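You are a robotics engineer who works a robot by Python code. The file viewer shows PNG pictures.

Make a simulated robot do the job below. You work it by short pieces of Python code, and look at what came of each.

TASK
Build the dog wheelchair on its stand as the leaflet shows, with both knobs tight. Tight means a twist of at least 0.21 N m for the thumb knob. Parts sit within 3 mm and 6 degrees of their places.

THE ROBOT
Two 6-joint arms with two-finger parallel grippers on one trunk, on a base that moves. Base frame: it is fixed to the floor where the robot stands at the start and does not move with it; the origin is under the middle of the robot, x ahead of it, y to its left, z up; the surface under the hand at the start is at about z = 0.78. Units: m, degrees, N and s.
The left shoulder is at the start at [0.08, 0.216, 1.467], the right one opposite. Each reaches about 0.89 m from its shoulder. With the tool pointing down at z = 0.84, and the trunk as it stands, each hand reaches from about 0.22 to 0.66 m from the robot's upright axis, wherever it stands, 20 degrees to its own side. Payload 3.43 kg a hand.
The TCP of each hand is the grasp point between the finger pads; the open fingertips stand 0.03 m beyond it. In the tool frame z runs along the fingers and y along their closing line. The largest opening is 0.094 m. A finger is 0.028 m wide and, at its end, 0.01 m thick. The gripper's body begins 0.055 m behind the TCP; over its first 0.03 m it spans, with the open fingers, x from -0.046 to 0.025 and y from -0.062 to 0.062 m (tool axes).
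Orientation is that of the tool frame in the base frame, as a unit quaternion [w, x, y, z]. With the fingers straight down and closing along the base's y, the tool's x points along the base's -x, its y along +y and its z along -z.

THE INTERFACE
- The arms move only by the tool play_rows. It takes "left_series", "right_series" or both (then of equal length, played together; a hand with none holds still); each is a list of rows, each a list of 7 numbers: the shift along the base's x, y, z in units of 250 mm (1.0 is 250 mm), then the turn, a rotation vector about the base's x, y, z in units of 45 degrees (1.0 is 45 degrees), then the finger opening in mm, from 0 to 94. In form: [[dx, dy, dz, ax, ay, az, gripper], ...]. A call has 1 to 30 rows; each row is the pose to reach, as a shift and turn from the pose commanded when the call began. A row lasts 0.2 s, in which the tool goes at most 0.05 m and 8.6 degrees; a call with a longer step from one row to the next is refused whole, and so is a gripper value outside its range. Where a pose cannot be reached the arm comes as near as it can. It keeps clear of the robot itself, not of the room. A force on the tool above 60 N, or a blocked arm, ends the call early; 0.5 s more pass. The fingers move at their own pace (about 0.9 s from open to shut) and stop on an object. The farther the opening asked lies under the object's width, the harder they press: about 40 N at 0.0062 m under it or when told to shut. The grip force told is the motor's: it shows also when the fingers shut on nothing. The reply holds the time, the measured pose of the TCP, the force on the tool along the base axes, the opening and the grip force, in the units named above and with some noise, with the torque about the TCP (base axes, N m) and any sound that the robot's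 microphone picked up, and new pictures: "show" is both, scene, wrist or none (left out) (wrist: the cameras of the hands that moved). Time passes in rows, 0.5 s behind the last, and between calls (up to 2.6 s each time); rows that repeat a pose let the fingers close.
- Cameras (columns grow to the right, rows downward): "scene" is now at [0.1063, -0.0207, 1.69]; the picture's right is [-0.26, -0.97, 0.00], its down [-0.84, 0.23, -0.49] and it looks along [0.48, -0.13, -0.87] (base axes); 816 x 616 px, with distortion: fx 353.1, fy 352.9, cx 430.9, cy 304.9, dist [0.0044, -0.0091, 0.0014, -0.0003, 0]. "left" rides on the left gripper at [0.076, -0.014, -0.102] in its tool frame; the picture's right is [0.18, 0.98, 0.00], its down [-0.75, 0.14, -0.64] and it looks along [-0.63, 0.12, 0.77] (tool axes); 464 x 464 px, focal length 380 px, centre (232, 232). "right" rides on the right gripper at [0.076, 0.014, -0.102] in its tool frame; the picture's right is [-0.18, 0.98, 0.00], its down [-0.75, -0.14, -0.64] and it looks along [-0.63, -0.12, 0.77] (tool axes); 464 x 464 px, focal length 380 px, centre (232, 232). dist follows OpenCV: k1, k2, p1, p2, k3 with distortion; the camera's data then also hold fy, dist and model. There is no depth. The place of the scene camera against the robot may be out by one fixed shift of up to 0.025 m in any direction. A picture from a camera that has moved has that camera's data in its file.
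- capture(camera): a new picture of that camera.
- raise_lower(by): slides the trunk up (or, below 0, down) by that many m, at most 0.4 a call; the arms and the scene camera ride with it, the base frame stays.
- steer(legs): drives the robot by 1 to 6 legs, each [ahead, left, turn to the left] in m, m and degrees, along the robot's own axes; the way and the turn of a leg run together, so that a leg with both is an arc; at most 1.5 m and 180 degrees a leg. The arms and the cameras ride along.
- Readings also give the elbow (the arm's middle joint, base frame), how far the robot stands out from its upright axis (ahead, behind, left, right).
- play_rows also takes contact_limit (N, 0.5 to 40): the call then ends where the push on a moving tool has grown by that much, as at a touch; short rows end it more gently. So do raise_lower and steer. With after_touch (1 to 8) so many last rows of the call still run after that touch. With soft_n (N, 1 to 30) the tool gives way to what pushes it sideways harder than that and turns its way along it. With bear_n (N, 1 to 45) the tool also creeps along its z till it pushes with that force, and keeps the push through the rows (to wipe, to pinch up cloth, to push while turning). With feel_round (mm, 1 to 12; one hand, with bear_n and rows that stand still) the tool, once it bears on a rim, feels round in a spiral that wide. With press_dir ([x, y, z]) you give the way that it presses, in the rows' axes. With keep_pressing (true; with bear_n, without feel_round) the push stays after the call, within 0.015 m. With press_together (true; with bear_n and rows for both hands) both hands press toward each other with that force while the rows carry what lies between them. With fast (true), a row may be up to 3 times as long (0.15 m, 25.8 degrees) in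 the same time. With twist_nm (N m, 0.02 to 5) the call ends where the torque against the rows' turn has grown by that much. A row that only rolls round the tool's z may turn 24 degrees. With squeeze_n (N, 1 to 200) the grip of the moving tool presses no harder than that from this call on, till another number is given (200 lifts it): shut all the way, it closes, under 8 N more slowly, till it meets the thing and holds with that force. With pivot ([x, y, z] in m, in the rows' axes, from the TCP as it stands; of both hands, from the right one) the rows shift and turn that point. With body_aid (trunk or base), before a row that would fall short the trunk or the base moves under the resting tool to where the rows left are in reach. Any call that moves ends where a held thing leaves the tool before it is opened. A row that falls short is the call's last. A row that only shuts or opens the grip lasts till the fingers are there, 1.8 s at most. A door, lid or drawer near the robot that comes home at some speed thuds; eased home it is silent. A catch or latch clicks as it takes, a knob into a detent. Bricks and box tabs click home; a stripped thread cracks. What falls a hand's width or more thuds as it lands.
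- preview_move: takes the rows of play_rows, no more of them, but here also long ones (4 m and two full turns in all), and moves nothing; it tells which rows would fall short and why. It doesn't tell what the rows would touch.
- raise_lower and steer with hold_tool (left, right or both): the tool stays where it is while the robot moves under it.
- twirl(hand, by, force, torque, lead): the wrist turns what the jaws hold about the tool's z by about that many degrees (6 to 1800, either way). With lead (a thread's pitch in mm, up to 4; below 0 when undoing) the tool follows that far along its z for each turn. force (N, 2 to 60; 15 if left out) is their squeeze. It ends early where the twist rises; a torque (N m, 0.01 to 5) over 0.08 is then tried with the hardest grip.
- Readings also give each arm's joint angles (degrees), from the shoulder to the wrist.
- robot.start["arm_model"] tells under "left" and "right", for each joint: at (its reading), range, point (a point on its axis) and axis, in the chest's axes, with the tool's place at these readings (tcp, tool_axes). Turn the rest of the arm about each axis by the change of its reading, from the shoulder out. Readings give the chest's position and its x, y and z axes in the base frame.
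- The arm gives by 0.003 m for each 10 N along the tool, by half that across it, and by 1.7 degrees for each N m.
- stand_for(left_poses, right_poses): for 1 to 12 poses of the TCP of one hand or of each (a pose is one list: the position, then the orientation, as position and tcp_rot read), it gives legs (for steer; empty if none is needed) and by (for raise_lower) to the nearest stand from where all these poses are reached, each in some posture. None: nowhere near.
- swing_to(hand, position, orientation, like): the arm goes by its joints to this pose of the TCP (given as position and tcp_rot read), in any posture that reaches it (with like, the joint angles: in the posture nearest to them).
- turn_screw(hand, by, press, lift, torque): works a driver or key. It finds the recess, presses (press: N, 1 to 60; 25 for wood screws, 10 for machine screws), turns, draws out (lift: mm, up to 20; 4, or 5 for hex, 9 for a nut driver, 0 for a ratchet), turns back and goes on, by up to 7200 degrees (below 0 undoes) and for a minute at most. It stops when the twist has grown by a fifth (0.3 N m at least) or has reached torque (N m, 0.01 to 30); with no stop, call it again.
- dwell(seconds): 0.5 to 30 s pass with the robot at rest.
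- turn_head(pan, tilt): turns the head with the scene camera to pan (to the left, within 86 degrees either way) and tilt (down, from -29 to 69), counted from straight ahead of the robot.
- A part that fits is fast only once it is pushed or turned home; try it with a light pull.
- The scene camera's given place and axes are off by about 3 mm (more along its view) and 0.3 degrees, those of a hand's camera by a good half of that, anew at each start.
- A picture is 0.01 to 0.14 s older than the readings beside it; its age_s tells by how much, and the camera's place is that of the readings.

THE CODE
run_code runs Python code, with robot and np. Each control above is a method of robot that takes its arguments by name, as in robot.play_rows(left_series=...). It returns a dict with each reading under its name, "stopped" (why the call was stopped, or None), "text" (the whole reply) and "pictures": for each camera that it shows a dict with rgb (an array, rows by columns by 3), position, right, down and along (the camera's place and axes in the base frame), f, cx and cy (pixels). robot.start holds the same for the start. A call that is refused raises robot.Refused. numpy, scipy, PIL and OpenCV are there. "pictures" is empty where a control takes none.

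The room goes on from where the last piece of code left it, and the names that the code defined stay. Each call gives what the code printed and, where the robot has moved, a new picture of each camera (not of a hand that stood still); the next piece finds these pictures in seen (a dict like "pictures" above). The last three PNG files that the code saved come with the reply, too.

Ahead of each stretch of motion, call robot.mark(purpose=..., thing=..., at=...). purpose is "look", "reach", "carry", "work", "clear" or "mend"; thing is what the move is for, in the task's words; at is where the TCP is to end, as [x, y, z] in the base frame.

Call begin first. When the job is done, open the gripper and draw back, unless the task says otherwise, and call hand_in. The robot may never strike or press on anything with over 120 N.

Request:
begin()

```text
The code runs in /workdir/runs/start0.
clock: 0.0
left_position: [0.6204, 0.051, 1.0999]
left_tcp_rot: [0.0, 0.0, 1.0, 0.0]
left_ft_force: [0.2, 0.4, -0.2]
left_wrist_torque: [-0.02, -0.01, -0.02]
left_grip_width: 0.0942
left_grasp_force: 0.0
left_joint angles: [-17.0, 39.5, 0.0, 74.2, 0.0, -113.7, 17.0]
left_elbow: [0.3278, 0.1376, 1.2119]
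right_position: [0.3492, -0.409, 1.0]
right_tcp_rot: [0.0, 0.0, 1.0, 0.0]
right_ft_force: [0.3, 0.2, 0.2]
right_wrist_torque: [0.0, 0.0, 0.02]
right_grip_width: 0.094
right_grasp_force: 0.1
right_joint angles: [35.6, -1.5, 0.0, 116.6, 0.0, -115.2, -35.6]
right_elbow: [0.1014, -0.2319, 1.1072]
trunk travel left (down, up): [-0.798, 0.042]
robot x, y, heading: [0.0015, 0.002, -0.2]
stands out: [0.669, 0.332, 0.304, 0.47]
chest position: [0.0002, -0.001, 1.4652]
chest axes: [[1.0, 0.0, -0.0002], [0.0, 1.0, 0.0001], [0.0002, -0.0001, 1.0]]
head pan, tilt: [-15.2, 60.4]
at 0 s; pictures: scene, right, left
```

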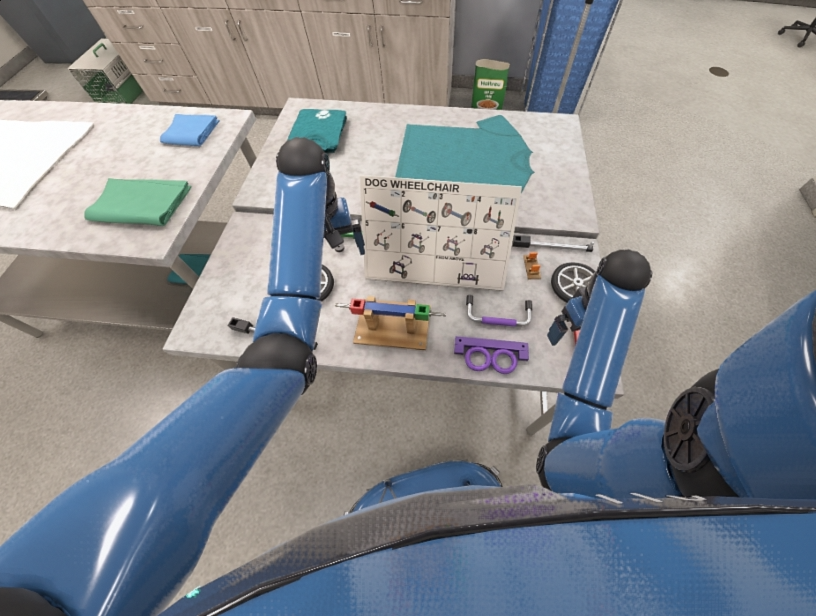

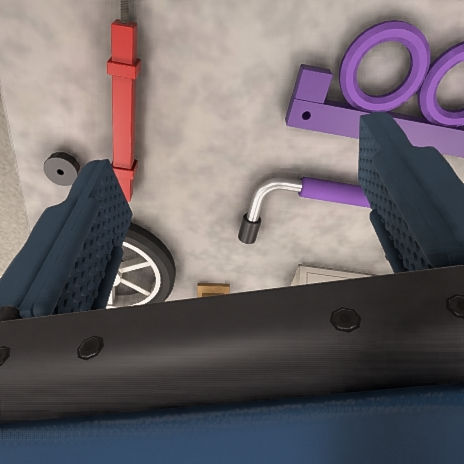

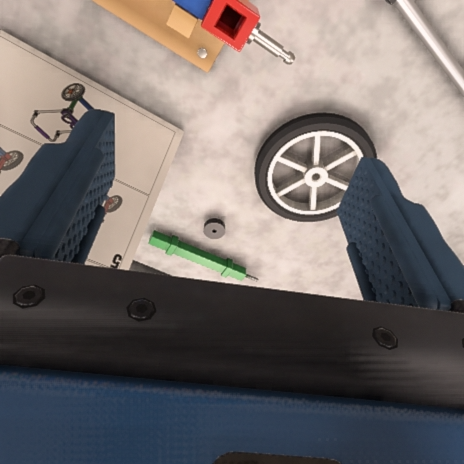

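```python
from PIL import Image
import cv2, json
print(robot.start.keys())
print({k:(v if k!='pictures' else None) for k,v in robot.start.items() if k not in ('text',)})
P=robot.start['pictures']
for k,v in P.items(): print(k,{a:b for a,b in v.items() if a!='rgb'})
def crop(p,x0,y0,x1,y1,s,name):
    im=Image.fromarray(p['rgb'] if isinstance(p,dict) else p).crop((x0,y0,x1,y1)).resize((int((x1-x0)*s),int((y1-y0)*s)),Image.BICUBIC); im.save(name)
crop(P['scene'],350,165,535,300,6,'a.png')
crop(P['scene'],200,190,640,400,3,'b.png')
```

```text
dict_keys(['stopped', 'text', 'clock', 'left_position', 'left_tcp_rot', 'left_ft_force', 'left_wrist_torque', 'left_grip_width', 'left_grasp_force', 'left_joint angles', 'left_elbow', 'right_position', 'right_tcp_rot', 'right_ft_force', 'right_wrist_torque', 'right_grip_width', 'right_grasp_force', 'right_joint angles', 'right_elbow', 'trunk travel left (down, up)', 'robot x, y, heading', 'stands out', 'chest position', 'chest axes', 'head pan, tilt', 'pictures', 'arm_model'])
{'stopped': None, 'clock': 0.0, 'left_position': [0.6204, 0.051, 1.0999], 'left_tcp_rot': [0.0, 0.0, 1.0, 0.0], 'left_ft_force': [0.2, 0.4, -0.2], 'left_wrist_torque': [-0.02, -0.01, -0.02], 'left_grip_width': 0.0942, 'left_grasp_force': 0.0, 'left_joint angles': [-17.0, 39.5, 0.0, 74.2, 0.0, -113.7, 17.0], 'left_elbow': [0.3278, 0.1376, 1.2119], 'right_position': [0.3492, -0.409, 1.0], 'right_tcp_rot': [0.0, 0.0, 1.0, 0.0], 'right_ft_force': [0.3, 0.2, 0.2], 'right_wrist_torque': [0.0, 0.0, 0.02], 'right_grip_width': 0.094, 'right_grasp_force': 0.1, 'right_joint angles': [35.6, -1.5, 0.0, 116.6, 0.0, -115.2, -35.6], 'right_elbow': [0.1014, -0.2319, 1.1072], 'trunk travel left (down, up)': [-0.798, 0.042], 'robot x, y, heading': [0.0015, 0.002, -0.2], 'stands out':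 [0.669, 0.332, 0.304, 0.47], 'chest position': [0.0002, -0.001, 1.4652], 'chest axes': [[1.0, 0.0, -0.0002], [0.0, 1.0, 0.0001], [0.0002, -0.0001, 1.0]], 'head pan, tilt': [-15.2, 60.4], 'pictures': None, 'arm_model': {'left': {'at': [-16.99, 39.51, 0.0, 74.23, 0.01, -113.73, 17.02], 'range': [[-107.0, 107.0], [-66.0, 124.0], [0.0, 0.0], [2.0, 147.0], [-164.0, 164.0], [-115.0, 115.0], [-172.0, 172.0]], 'point': [[0.0796, 0.2157, 0.1021], [0.0797, 0.2157, 0.0002], [0.1458, 0.1955, -0.0837], [0.3275, 0.14, -0.2558], [0.4308, 0.1085, -0.2488], [0.6198, 0.0507, -0.1618], [0.6198, 0.0507, -0.2318]], 'axis': [[-0.0002, 0.0001, 1.0], [-0.2922, -0.9564, 0.0], [0.0, 0.0, 0.0], [-0.2922, -0.9564, 0.0], [-0.8754, 0.2674, -0.4027], [-0.2922, -0.9564, 0.0001], [-0.0002, 0.0002, 1.0]], 'slides': [False, False, False, False, False, False, False], 'tcp': [0.6198, 0.0507, -0.3668], 'tool_axes': [[-1.0, -0.0005, -0.0002], [-0.0005, 1.0, -0.0002], [0.0002, -0.0002, -1.0]]}, 'right': {'at': [35.63, -1.46, 0.0, 116.63, 0.0, -115.17, -35.62], 'range': [[-107.0, 107.0], [-66.0, 124.0], [0.0, 0.0], [2.0, 147.0], [-164.0, 164.0], [-115.0, 115.0], [-172.0, 172.0]], 'point': [[0.0796, -0.2155, 0.1021], [0.0797, -0.2155, 0.0002], [0.0774, -0.2139, -0.1085], [0.1023, -0.2317, -0.363], [0.1899, -0.2945, -0.3533], [0.3487, -0.4083, -0.2614], [0.3487, -0.4083, -0.3314]], 'axis': [[0.0002, -0.0001, -1.0], [-0.5825, -0.8128, -0.0001], [0.0, 0.0, 0.0], [-0.5825, -0.8128, -0.0001], [0.7356, -0.5272, 0.4255], [-0.5825, -0.8128, 0.0], [0.0002, -0.0001, -1.0]], 'slides': [False, False, False, False, False, False, False], 'tcp': [0.3488, -0.4083, -0.4664], 'tool_axes': [[-1.0, 0.0001, -0.0002], [0.0001, 1.0, -0.0001], [0.0002, -0.0001, -1.0]]}}}
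scene {'position': array([ 0.1063, -0.0207,  1.69  ]), 'right': array([-0.2615, -0.9652,  0.    ]), 'down': array([-0.839 ,  0.2273, -0.4944]), 'along': array([ 0.4772, -0.1292, -0.8693]), 'f': 353.1, 'cx': 430.9, 'cy': 304.9, 'fy': 352.9, 'dist': array([ 0.0044, -0.0091,  0.0014, -0.0003,  0.    ]), 'model': 'radial', 'age_s': 0.039}
right {'position': array([ 0.273 , -0.394 ,  1.1013]), 'right': array([ 0.184 ,  0.9829, -0.001 ]), 'down': array([ 0.7548, -0.1406,  0.6408]), 'along': array([ 0.6296, -0.1188, -0.7678]), 'f': 379.8, 'cx': 232.0, 'cy': 232.0, 'age_s': 0.025}
left {'position': array([0.5436, 0.0356, 1.2019]), 'right': array([-1.857e-01,  9.826e-01, -2.000e-04]), 'down': array([0.7533, 0.1425, 0.6421]), 'along': array([ 0.631 ,  0.1191, -0.7667]), 'f': 379.8, 'cx': 232.0, 'cy': 232.0, 'age_s': 0.042}
at 0 s; pictures: a.png, b.png
```

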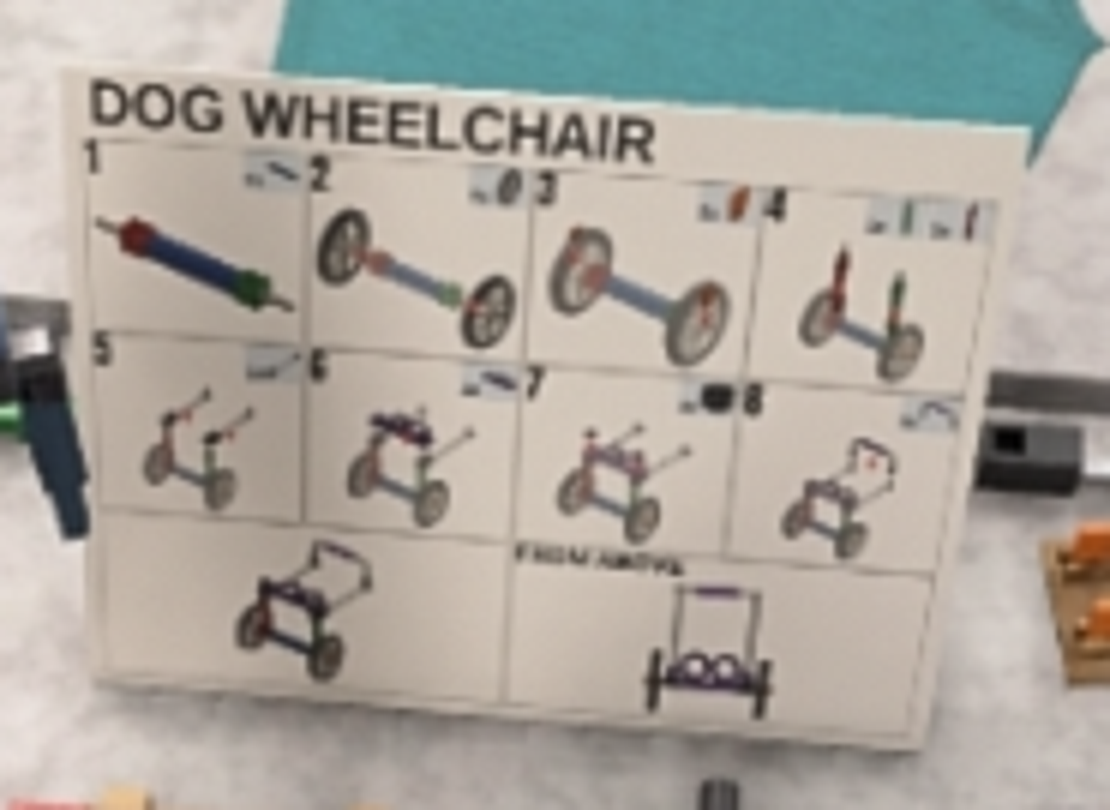

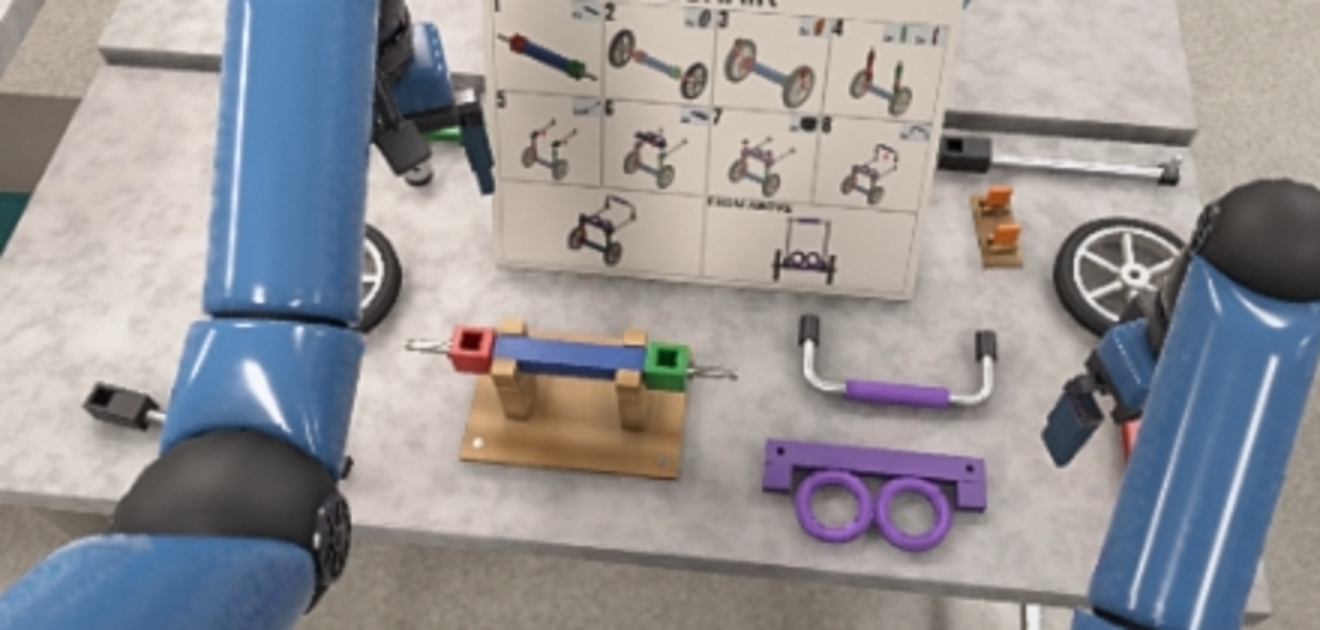

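```python
from scipy.spatial.transform import Rotation as Rot
np.set_printoptions(precision=4,suppress=True,linewidth=150)
def camR(p):
    R=np.array([p['right'],p['down'],p['along']],float)
    u,s,vt=np.linalg.svd(R); return u@vt
def K(p): return np.array([[p['f'],0,p['cx']],[0,p.get('fy',p['f']),p['cy']],[0,0,1.]])
def D(p): return np.array(p.get('dist',np.zeros(5)),float)
def ray(p,u,v):
    n=cv2.undistortPoints(np.array([[[u,v]]],float),K(p),D(p))[0,0]
    d=camR(p).T@np.array([n[0],n[1],1.]); return d/np.linalg.norm(d)
def bp(p,u,v,z):
    d=ray(p,u,v); c=np.array(p['position']); return c+d*(z-c[2])/d[2]
def proj(p,X):
    X=np.atleast_2d(np.array(X,float)); Y=(X-np.array(p['position']))@camR(p).T
    x=Y[:,0]/Y[:,2]; y=Y[:,1]/Y[:,2]; k1,k2,p1,p2,k3=D(p); r2=x*x+y*y
    f=1+k1*r2+k2*r2**2+k3*r2**3
    xd=x*f+2*p1*x*y+p2*(r2+2*x*x); yd=y*f+p1*(r2+2*y*y)+2*p2*x*y
    Km=K(p); return np.stack([Km[0,0]*xd+Km[0,2],Km[1,1]*yd+Km[1,2]],1)
def tri(obs):
    A=np.zeros((3,3));b=np.zeros(3)
    for p,u,v in obs:
        d=ray(p,u,v);M=np.eye(3)-np.outer(d,d);A+=M;b+=M@np.array(p['position'])
    X=np.linalg.solve(A,b)
    return X,[ (proj(p,X)[0]-[u,v]).round(1) for p,u,v in obs]
def avg(cam,n=6):
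    ps=[]
    for i in range(n):
        r=robot.capture(camera=cam); ps.append(r['pictures'][cam] if 'pictures' in r else r)
    p=dict(ps[-1]); p['rgb']=np.mean([q['rgb'].astype(float) for q in ps],0).round().astype(np.uint8)
    for k in ('position','right','down','along'): p[k]=np.mean([q[k] for q in ps],0)
    return p
S0=avg('scene'); L0=avg('left'); R0=avg('right')
print(S0['position'],L0['position'],R0['position'])
def ortho(p,O,ex,ey,w,h,res,name=None):
    # O top-left, ex right, ey down
    uu,vv=np.meshgrid(np.arange(int(w/res)),np.arange(int(h/res)))
    X=np.array(O)+uu.reshape(-1,1)*res*np.array(ex)+vv.reshape(-1,1)*res*np.array(ey)
    q=proj(p,X).reshape(uu.shape+(2,)).astype(np.float32)
    im=cv2.remap(p['rgb'],q[...,0],q[...,1],cv2.INTER_CUBIC)
    if name: Image.fromarray(im).save(name)
    return im
im=ortho(S0,[0.9,0.55,0.78],[0,-1,0],[-1,0,0],1.3,0.9,0.001)
for x in np.arange(0.1,0.9,0.1):
    r=int((0.9-x)*1000); cv2.line(im,(0,r),(1300,r),(255,255,0),1); cv2.putText(im,'%.1f'%x,(0,r),0,0.5,(255,0,0))
for y in np.arange(-0.7,0.55,0.1):
    c=int((0.55-y)*1000); cv2.line(im,(c,0),(c,900),(255,255,0),1); cv2.putText(im,'%.1f'%y,(c,15),0,0.5,(255,0,0))
Image.fromarray(im).save('a.png')
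crop(L0,0,0,464,464,2.5,'b.png'); crop(R0,0,0,464,464,2.5,'c.png')
```

```text
[ 0.1063 -0.0207  1.69  ] [0.5436 0.0356 1.2019] [ 0.273  -0.394   1.1013]
at 0 s; pictures: a.png, b.png, c.png
```

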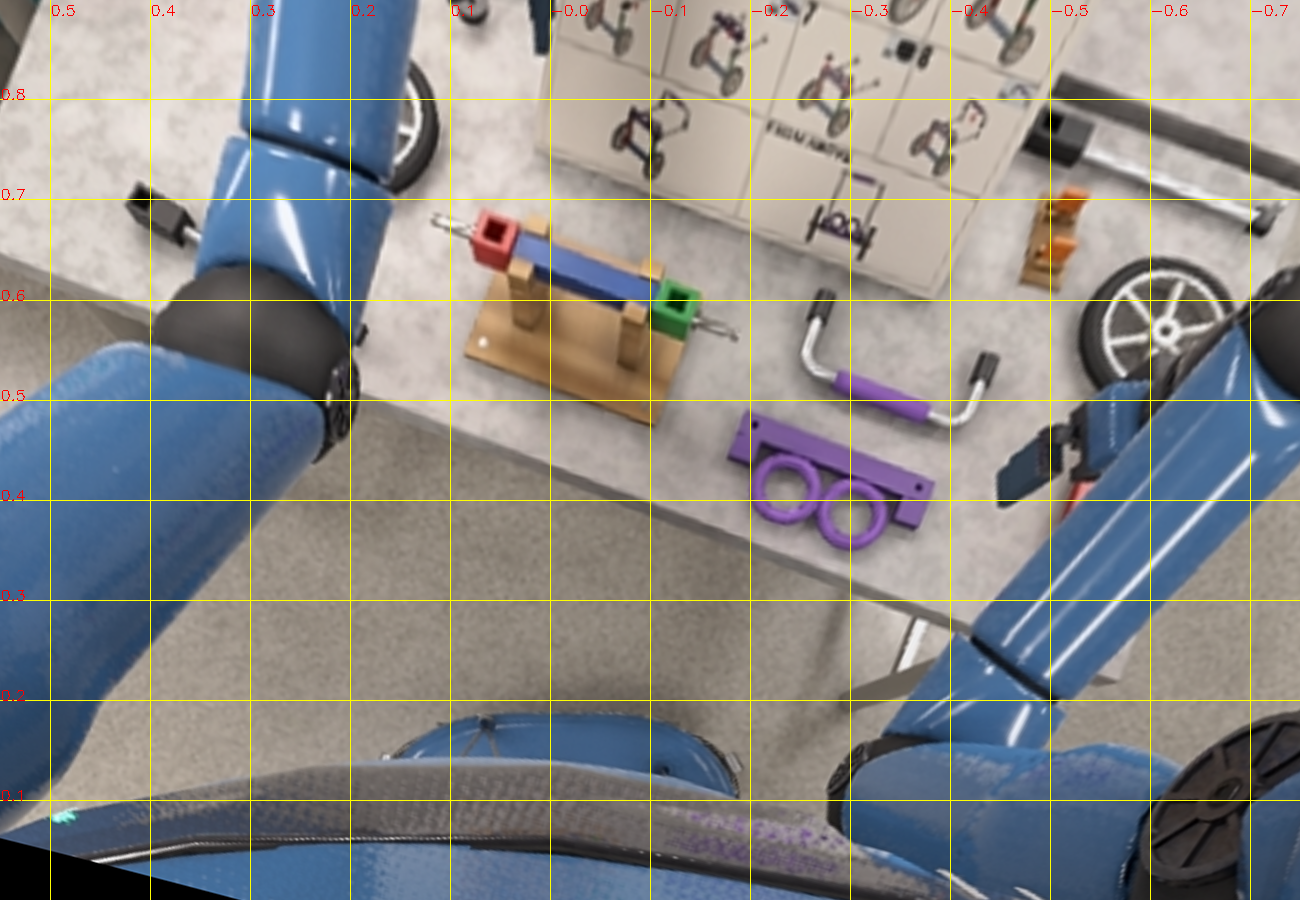

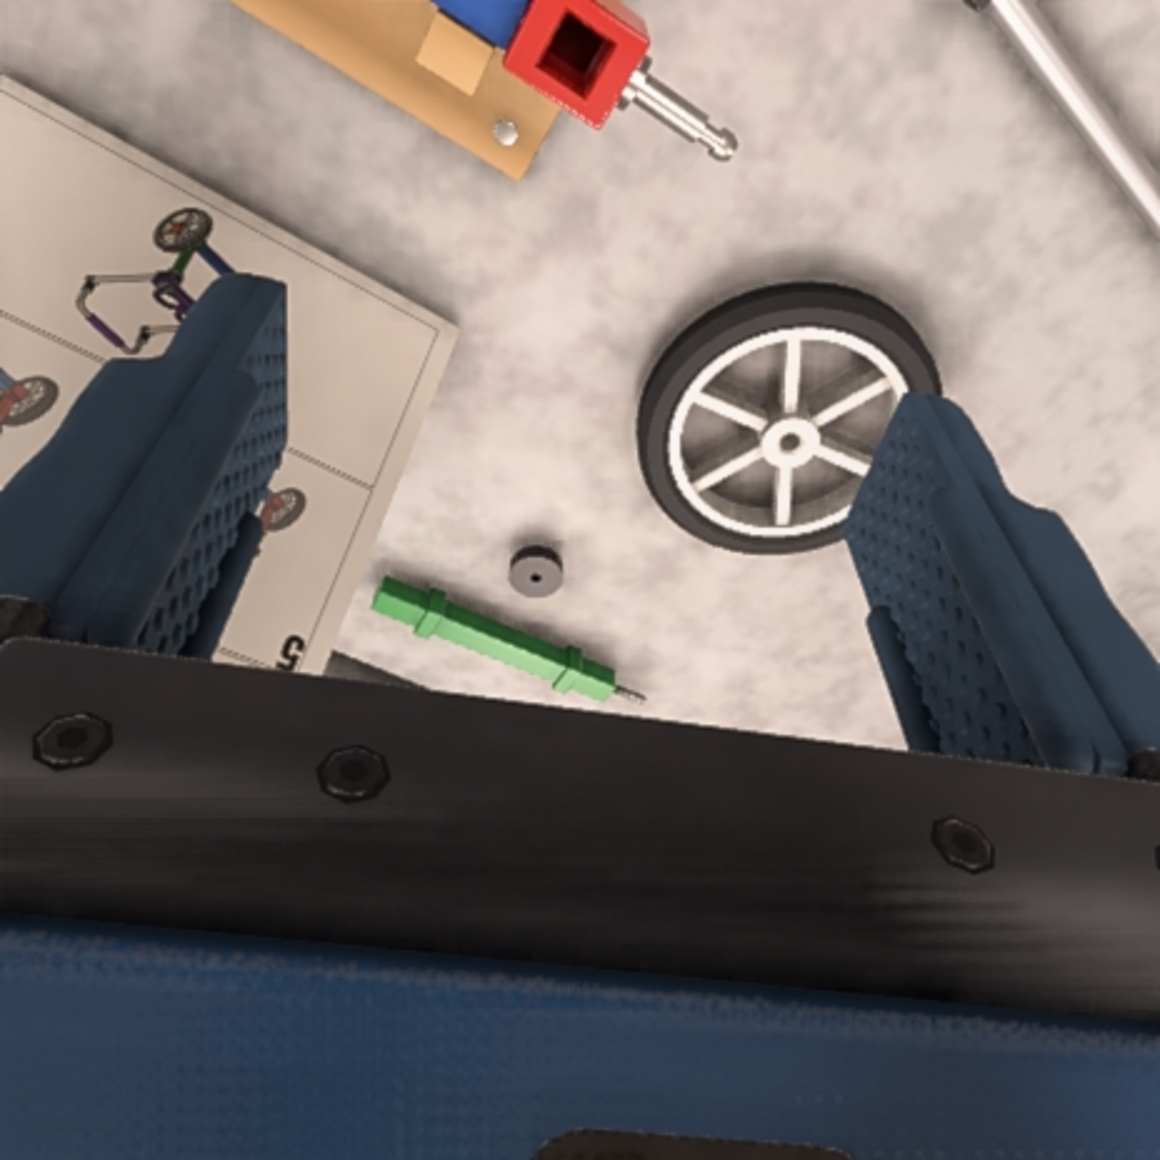

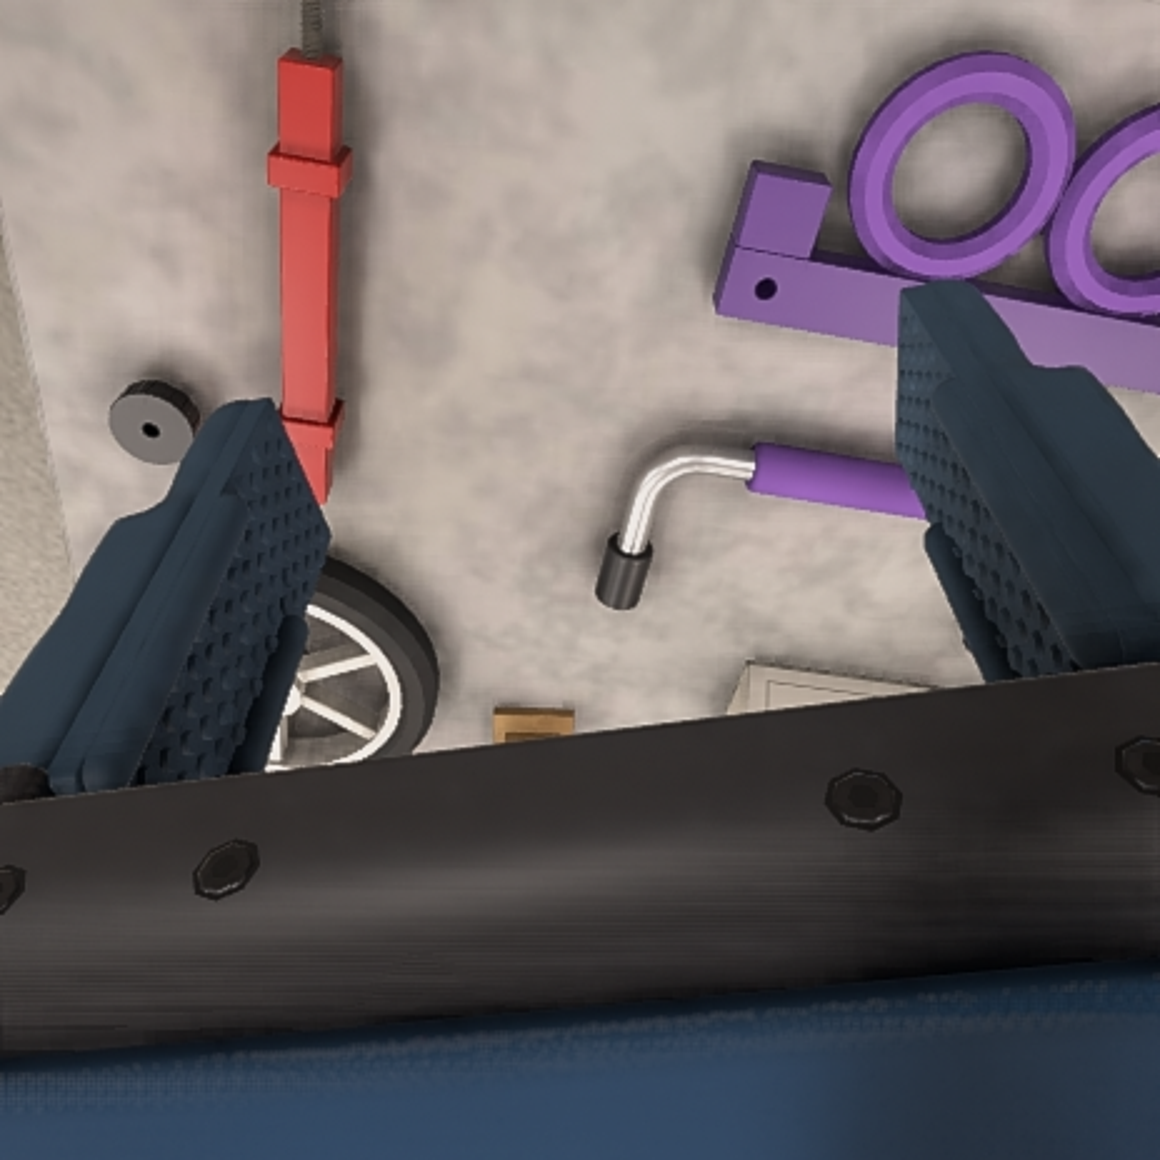

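```python
def cropg(p,x0,y0,x1,y1,s,name,step=10,pts=None):
    rgb=p['rgb'] if isinstance(p,dict) else p
    M=np.array([[s,0,-x0*s],[0,s,-y0*s]],float)
    im=cv2.warpAffine(rgb,M,(int((x1-x0)*s),int((y1-y0)*s)),flags=cv2.INTER_CUBIC).copy()
    for x in range(int(np.ceil(x0/step))*step,int(x1),step):
        c=int((x-x0)*s); cv2.line(im,(c,0),(c,8),(255,255,0),1); cv2.putText(im,str(x),(c+2,18),0,0.4,(255,0,0))
    for y in range(int(np.ceil(y0/step))*step,int(y1),step):
        c=int((y-y0)*s); cv2.line(im,(0,c),(8,c),(255,255,0),1); cv2.putText(im,str(y),(10,c+4),0,0.4,(255,0,0))
    if pts is not None:
        for u,v in pts: cv2.drawMarker(im,(int(round((u-x0)*s)),int(round((v-y0)*s))),(0,255,255),cv2.MARKER_CROSS,9,1)
    if name: Image.fromarray(im).save(name)
    return im
cropg(S0,325,265,455,360,9,'a.png')
cropg(S0,445,225,615,385,7,'b.png')
cropg(S0,355,168,530,298,7,'c.png')
```

```text
at 0 s; pictures: a.png, b.png, c.png
```

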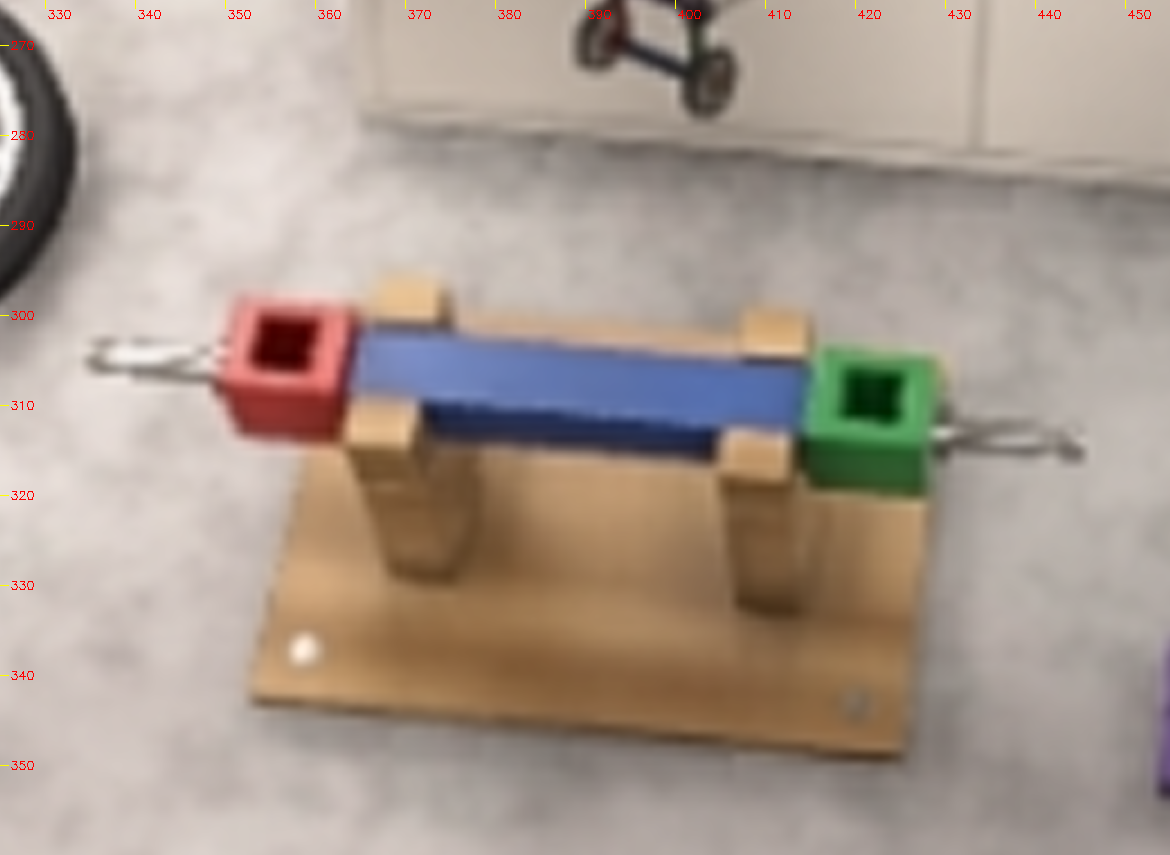

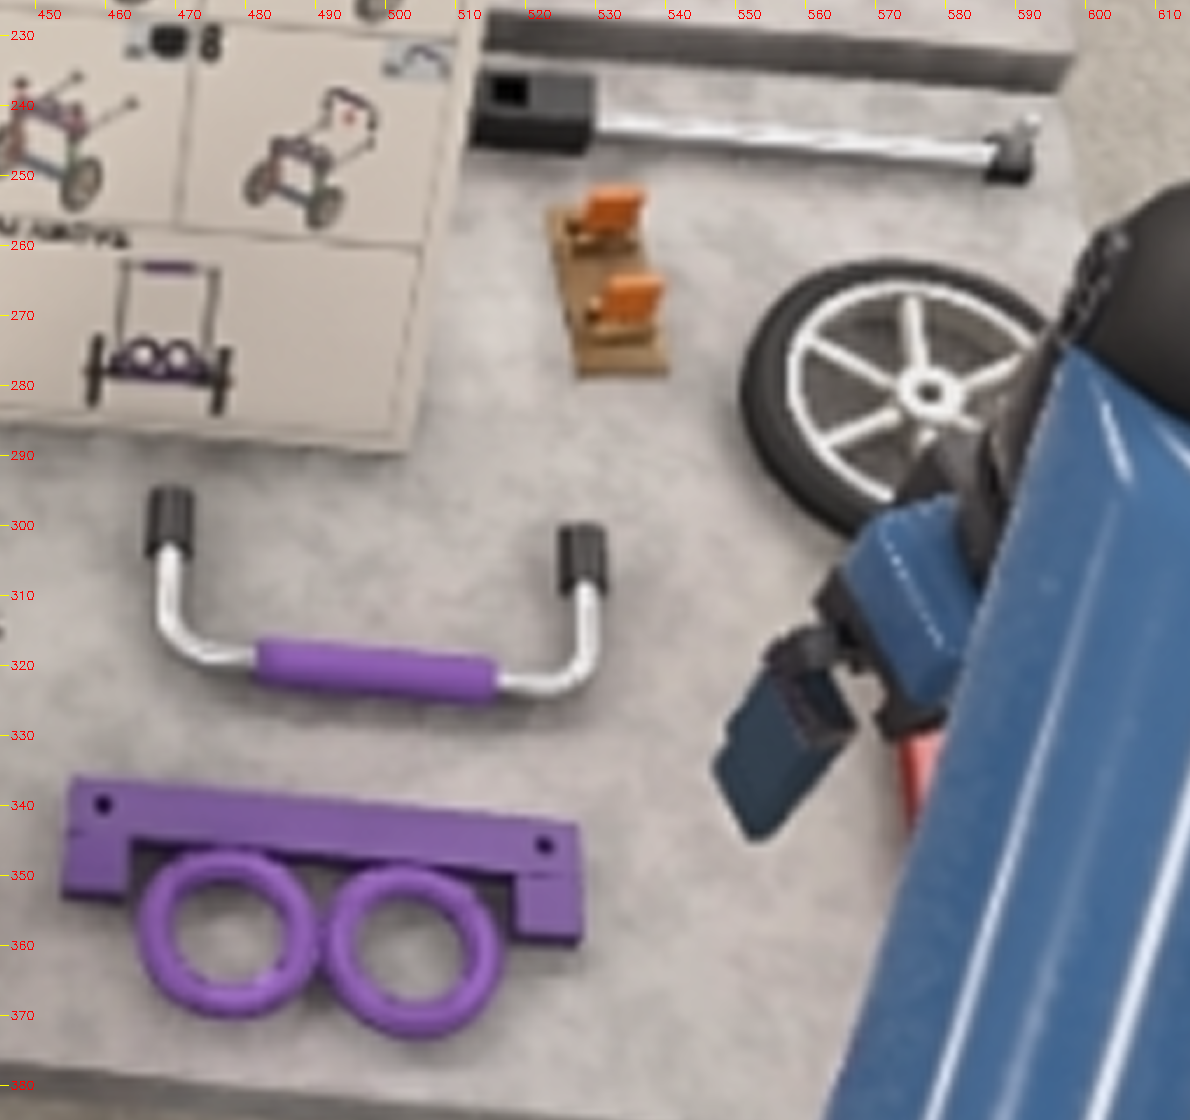

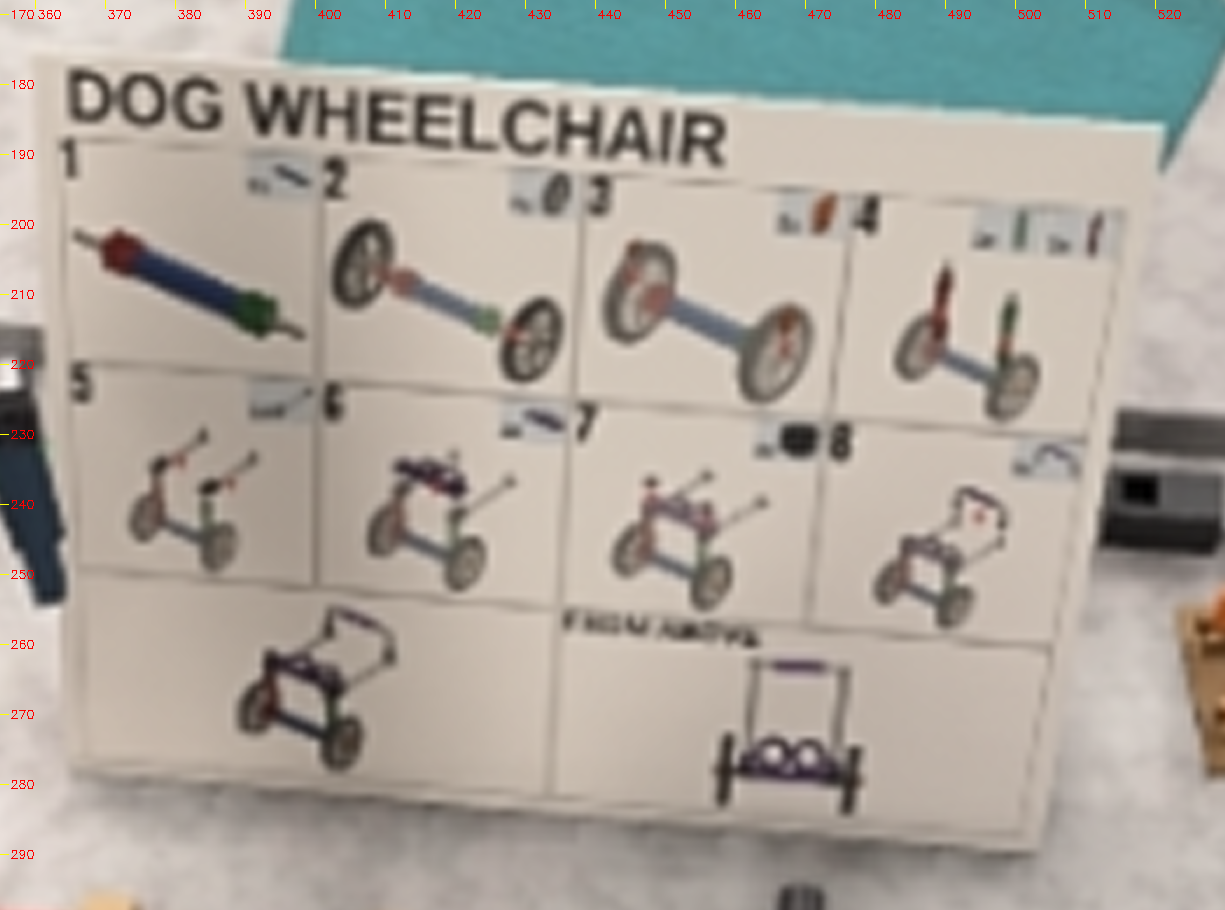

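```python
def K(p):
    o=0.5 if 'dist' not in p else 0.0
    return np.array([[p['f'],0,p['cx']-o],[0,p.get('fy',p['f']),p['cy']-o],[0,0,1.]])
def h(U,V,s=2.5): return (U/s-0.5,V/s-0.5)
print('red hole',tri([(S0,356.4,303.1),(L0,*h(576.5,53.5))]))
print('stub tip',tri([(S0,334.8,304.7),(L0,*h(733,150))]))
print('leaf BL',tri([(S0,365,278.8),(L0,*h(459,325))]))
print('saddle hole',tri([(S0,522.9,345.9),(R0,*h(766,289))]))
print('leaf BR',tri([(S0,503.3,290),(R0,*h(749,661))]))
print('clipholder',tri([(S0,527.4,278.2),(R0,*h(575,712))]))
print('yoke grip end',tri([(S0,515.8,322.2),(R0,*h(753,468))]))
print('yoke sock',tri([(S0,528.0,304.5),(R0,*h(624,572))]))
# leaflet top
BL=bp(S0,365,278.8,0.782);BR=bp(S0,503.3,290,0.782);print(BL,BR,np.linalg.norm(BL-BR),np.degrees(np.arctan2(*(BL-BR)[[1,0]]))-90)
for z in np.arange(0.9,1.12,0.02):
    a=bp(S0,355+33/7,168+57/7,z);b=bp(S0,355+1165/7,168+126/7,z); print(round(z,2),a,b,np.linalg.norm(a-b).round(3),np.linalg.norm(a-BL).round(3),((a-BL)@(BR-BL)/0.42).round(3))
```

```text
red hole (array([0.6035, 0.0464, 0.8872]), [array([ 0.2, -0.1]), array([0.9, 0.1])])
stub tip (array([0.6263, 0.1043, 0.8664]), [array([ 0.5, -0. ]), array([1.3, 0.5])])
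leaf BL (array([0.7421, 0.0161, 0.7897]), [array([ 0., -0.]), array([ 0., -0.])])
saddle hole (array([ 0.4041, -0.3583,  0.8079]), [array([-0. , -0.4]), array([ 0.1, -1.3])])
leaf BR (array([ 0.5908, -0.3759,  0.7915]), [array([-0.3,  0.6]), array([-0.8,  1.4])])
clipholder (array([ 0.6122, -0.462 ,  0.79  ]), [array([-0.6,  0.7]), array([-1.4,  1.7])])
yoke grip end (array([ 0.4755, -0.3672,  0.8049]), [array([-0. ,  0.2]), array([-0.2,  0.7])])
yoke sock (array([ 0.5204, -0.4232,  0.8011]), [array([-0.3,  0.6]), array([-0.9,  1.7])])
[0.7476 0.0164 0.782 ] [ 0.5976 -0.3812  0.782 ] 0.4249431780586513 -20.665821073021007
0.9 [ 1.0657 -0.0409  0.9   ] [ 0.8858 -0.5308  0.9   ] 0.522 0.344 -0.059
0.92 [ 1.0414 -0.0404  0.92  ] [ 0.8661 -0.5179  0.92  ] 0.509 0.33 -0.051
0.94 [ 1.0171 -0.0399  0.94  ] [ 0.8464 -0.505   0.94  ] 0.495 0.317 -0.043
0.96 [ 0.9928 -0.0394  0.96  ] [ 0.8266 -0.4921  0.96  ] 0.482 0.308 -0.035
0.98 [ 0.9686 -0.0389  0.98  ] [ 0.8069 -0.4792  0.98  ] 0.469 0.302 -0.027
1.0 [ 0.9443 -0.0384  1.    ] [ 0.7872 -0.4662  1.    ] 0.456 0.299 -0.018
1.02 [ 0.92   -0.0379  1.02  ] [ 0.7674 -0.4533  1.02  ] 0.443 0.299 -0.01
1.04 [ 0.8957 -0.0374  1.04  ] [ 0.7477 -0.4404  1.04  ] 0.429 0.302 -0.002
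1.06 [ 0.8714 -0.0368  1.06  ] [ 0.7279 -0.4275  1.06  ] 0.416 0.309 0.006
1.08 [ 0.8471 -0.0363  1.08  ] [ 0.7082 -0.4146  1.08  ] 0.403 0.319 0.014
1.1 [ 0.8228 -0.0358  1.1   ] [ 0.6885 -0.4017  1.1   ] 0.39 0.331 0.023
1.12 [ 0.7985 -0.0353  1.12  ] [ 0.6687 -0.3888  1.12  ] 0.377 0.346 0.031
at 0 s; pictures: none, as the robot has not moved
```

```python
TH=np.radians(-20.5); EX=np.array([np.cos(TH),np.sin(TH),0]); EY=np.array([-np.sin(TH),np.cos(TH),0]); EZ=np.array([0,0,1.])
RT=np.stack([EX,EY,EZ],1); OT=np.array([0.573,-0.036,0])
def T2B(p): return OT+np.array(p,float)@RT.T
def B2T(p): return (np.array(p,float)-OT)@RT
def top(p,z,X0,X1,Y0,Y1,res,name=None,step=0.02,grid=False):
    im=ortho(p,T2B([X1,Y1,z]),-EY,-EX,Y1-Y0,X1-X0,res).copy(); H,W=im.shape[:2]
    for x in np.arange(np.ceil(X0/step)*step,X1,step):
        r=int(round((X1-x)/res)); cv2.line(im,(0,r),(W if grid else 10,r),(255,255,0),1); cv2.putText(im,'%.0f'%(x*1000),(10,r+4),0,0.4,(255,0,0))
    for y in np.arange(np.ceil(Y0/step)*step,Y1,step):
        c=int(round((Y1-y)/res)); cv2.line(im,(c,0),(c,H if grid else 10),(255,255,0),1); cv2.putText(im,'%.0f'%(y*1000),(c-10,22),0,0.4,(255,0,0))
    if name: Image.fromarray(im).save(name)
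    return im
top(L0,0.803,-0.1,0.36,0.05,0.45,0.0004,'a.png')
top(R0,0.803,-0.16,0.24,-0.64,-0.18,0.0004,'b.png')
top(S0,0.803,-0.2,0.4,-0.68,0.52,0.0008,'c.png',step=0.05)
```

```text
at 0 s; pictures: a.png, b.png, c.png
```

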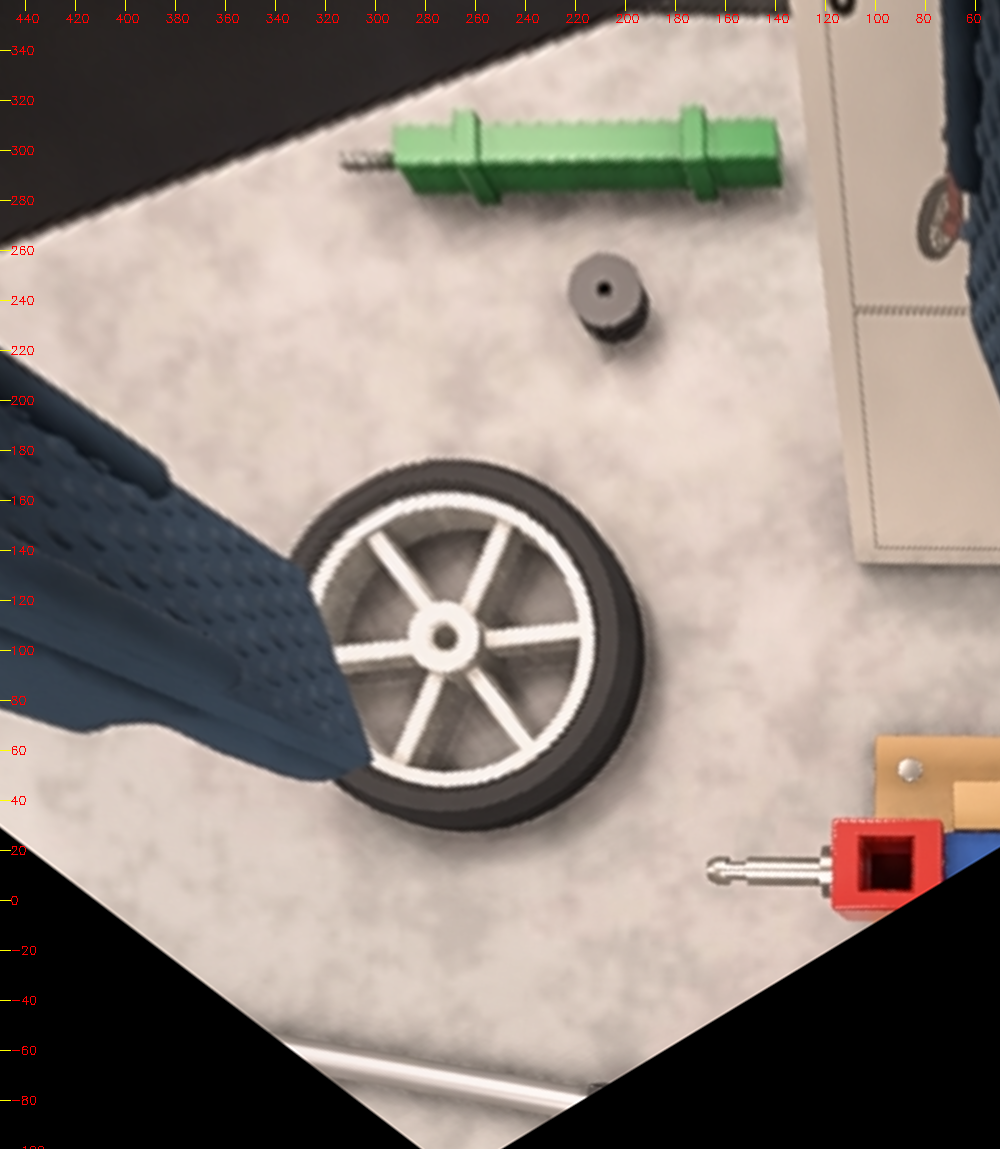

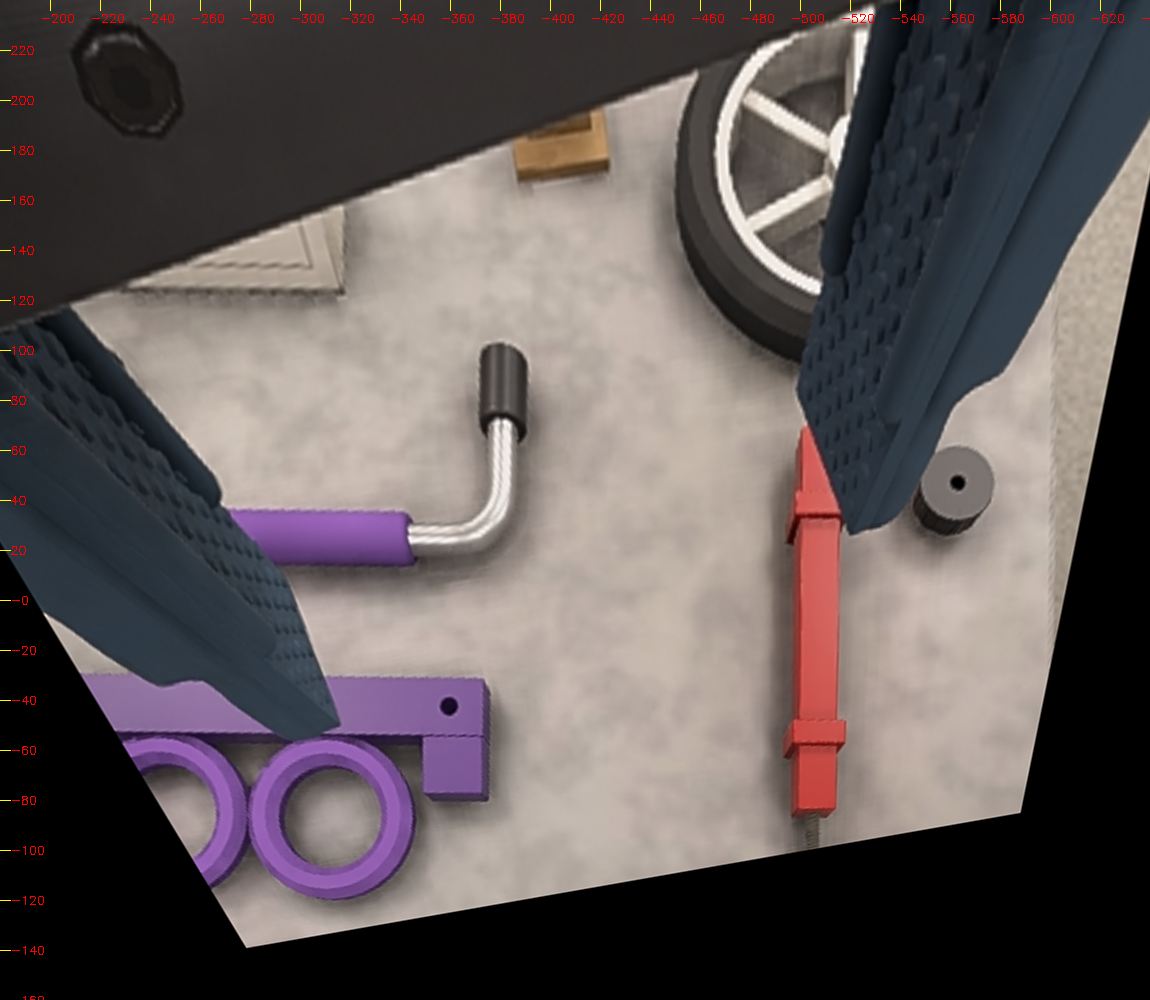

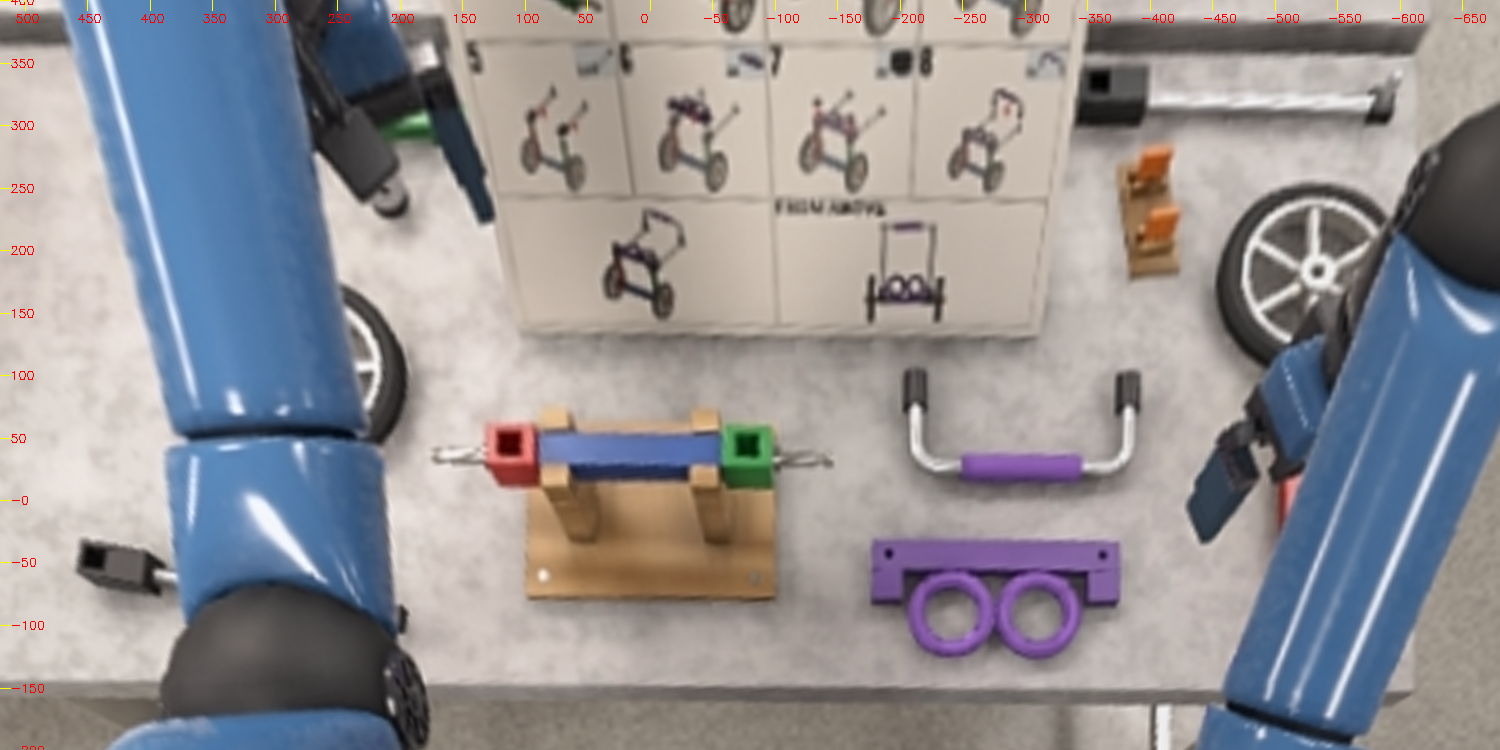

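```python
from scipy.optimize import least_squares
AM=robot.start['arm_model']
def rv(a,deg):
    a=np.array(a,float); n=np.linalg.norm(a)
    if n<1e-9: return np.eye(3)
    return cv2.Rodrigues(a/n*np.radians(deg))[0]
def Rx(d): return rv([1,0,0],d)
def Ry(d): return rv([0,1,0],d)
def Rz(d): return rv([0,0,1],d)
def fk(hand,q,pts=False):
    m=AM[hand]; R=np.eye(3); t=np.zeros(3); out=[]
    for i in range(7):
        p=np.array(m['point'][i]); out.append(R@p+t)
        Ri=rv(m['axis'][i],q[i]-m['at'][i]); t=t+R@(p-Ri@p); R=R@Ri
    P=R@np.array(m['tcp'])+t; Rt=R@np.array(m['tool_axes']).T
    return (P,Rt,out) if pts else (P,Rt)
IDX=[0,1,3,4,5,6]
def ik1(hand,P,R,q0):
    lo=np.array([AM[hand]['range'][i][0] for i in IDX]);hi=np.array([AM[hand]['range'][i][1] for i in IDX])
    def f(x):
        q=np.zeros(7);q[IDX]=x; p,r=fk(hand,q)
        return np.r_[(p-P)*1000,Rot.from_matrix(r@R.T).as_rotvec()*200]
    s=least_squares(f,np.clip(np.array(q0,float)[IDX],lo+.01,hi-.01),bounds=(lo,hi),max_nfev=40)
    q=np.zeros(7);q[IDX]=s.x; return q,np.linalg.norm(s.fun)
# analytic ik (chest frame)
def ikA(hand,P,R):
    m=AM[hand]; sh=np.array(m['point'][1]); sg=1 if hand=='left' else -1
    W=P-R[:,2]*0.205; d=W-sh; r=np.hypot(d[0],d[1]); yaw=np.degrees(np.arctan2(d[1],d[0]))
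    e0=np.array(m['point'][3])-sh; w0=np.array(m['point'][5])-np.array(m['point'][3])
    L1=np.linalg.norm(e0);L2=np.linalg.norm(w0)
    a0=np.degrees(np.arctan2(np.hypot(*e0[:2]),-e0[2]))-m['at'][1]; b0=np.degrees(np.arctan2(np.hypot(*w0[:2]),-w0[2]))-m['at'][1]-m['at'][3]
    Dd=np.linalg.norm(d)
    if Dd>L1+L2-1e-4: return []
    g=np.degrees(np.arctan2(r,-d[2])); A=np.degrees(np.arccos(np.clip((L1**2+Dd**2-L2**2)/(2*L1*Dd),-1,1))); B=np.degrees(np.arccos(np.clip((L2**2+Dd**2-L1**2)/(2*L2*Dd),-1,1)))
    q2=g-A-a0; q4=g+B-b0-q2; q1=sg*yaw
    R0=fk(hand,[q1,q2,0,q4,0,0,0])[1]; M=R0.T@R
    out=[]
    a,b,c=Rot.from_matrix(M).as_euler('ZYZ',degrees=True)
    for (a_,b_,c_) in ((a,b,c),(a+180,-b,c+180)):
        w=lambda x:(x+180)%360-180
        out.append(np.array([q1,q2,0,q4,w(SG[hand][0]*a_),SG[hand][1]*b_,w(SG[hand][2]*c_)]))
    return out
SG={}
for hand in ('left','right'):
    R0_=fk(hand,[0,0,0,0,0,0,0])[1]; s=[]
    for j,ax in ((4,2),(5,1),(6,2)):
        q=np.zeros(7);q[j]=10; v=Rot.from_matrix(R0_.T@fk(hand,q)[1]).as_rotvec(degrees=True); s.append(np.sign(v[ax])); print(hand,j,v)
    SG[hand]=s
    q=[10,20,0,70,30,-60,40];P_,R_=fk(hand,q);print(ikA(hand,P_,R_))
def margin(hand,q):
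    return min(min(q[i]-AM[hand]['range'][i][0],AM[hand]['range'][i][1]-q[i]) for i in IDX)
def reachT(hand,PT,RT_,stand):
    # stand: X,Y,heading(table frame),chest z
    Rc=Rz(stand[2]); P=Rc.T@(np.array(PT)-[stand[0],stand[1],stand[3]]); R=Rc.T@RT_
    return [(round(margin(hand,q),1),q.round(0)) for q in ikA(hand,P,R)]
DOWN=np.diag([-1.,1,-1])
print(B2T([0,0,0]))
```

```text
left 4 [  0.0005  -0.0004 -10.    ]
left 5 [ -0.0004 -10.       0.0003]
left 6 [ -0.   0. -10.]
[array([ 10.0059,  19.9875,   0.    ,  70.0145,  30.0068, -60.0039,  39.992 ]), array([  10.0059,   19.9875,    0.    ,   70.0145, -149.9932,   60.0039, -140.008 ])]
right 4 [ 0.0003 -0.0006 10.    ]
right 5 [  0.0003 -10.      -0.0004]
right 6 [-0.  0. 10.]
[array([ 10.0071,  20.0042,   0.    ,  69.9933,  30.0071, -59.9995,  39.9912]), array([  10.0071,   20.0042,    0.    ,   69.9933, -149.9929,   59.9995, -140.0088])]
[-0.5493 -0.1669  0.    ]
at 0 s; pictures: none, as the robot has not moved
```

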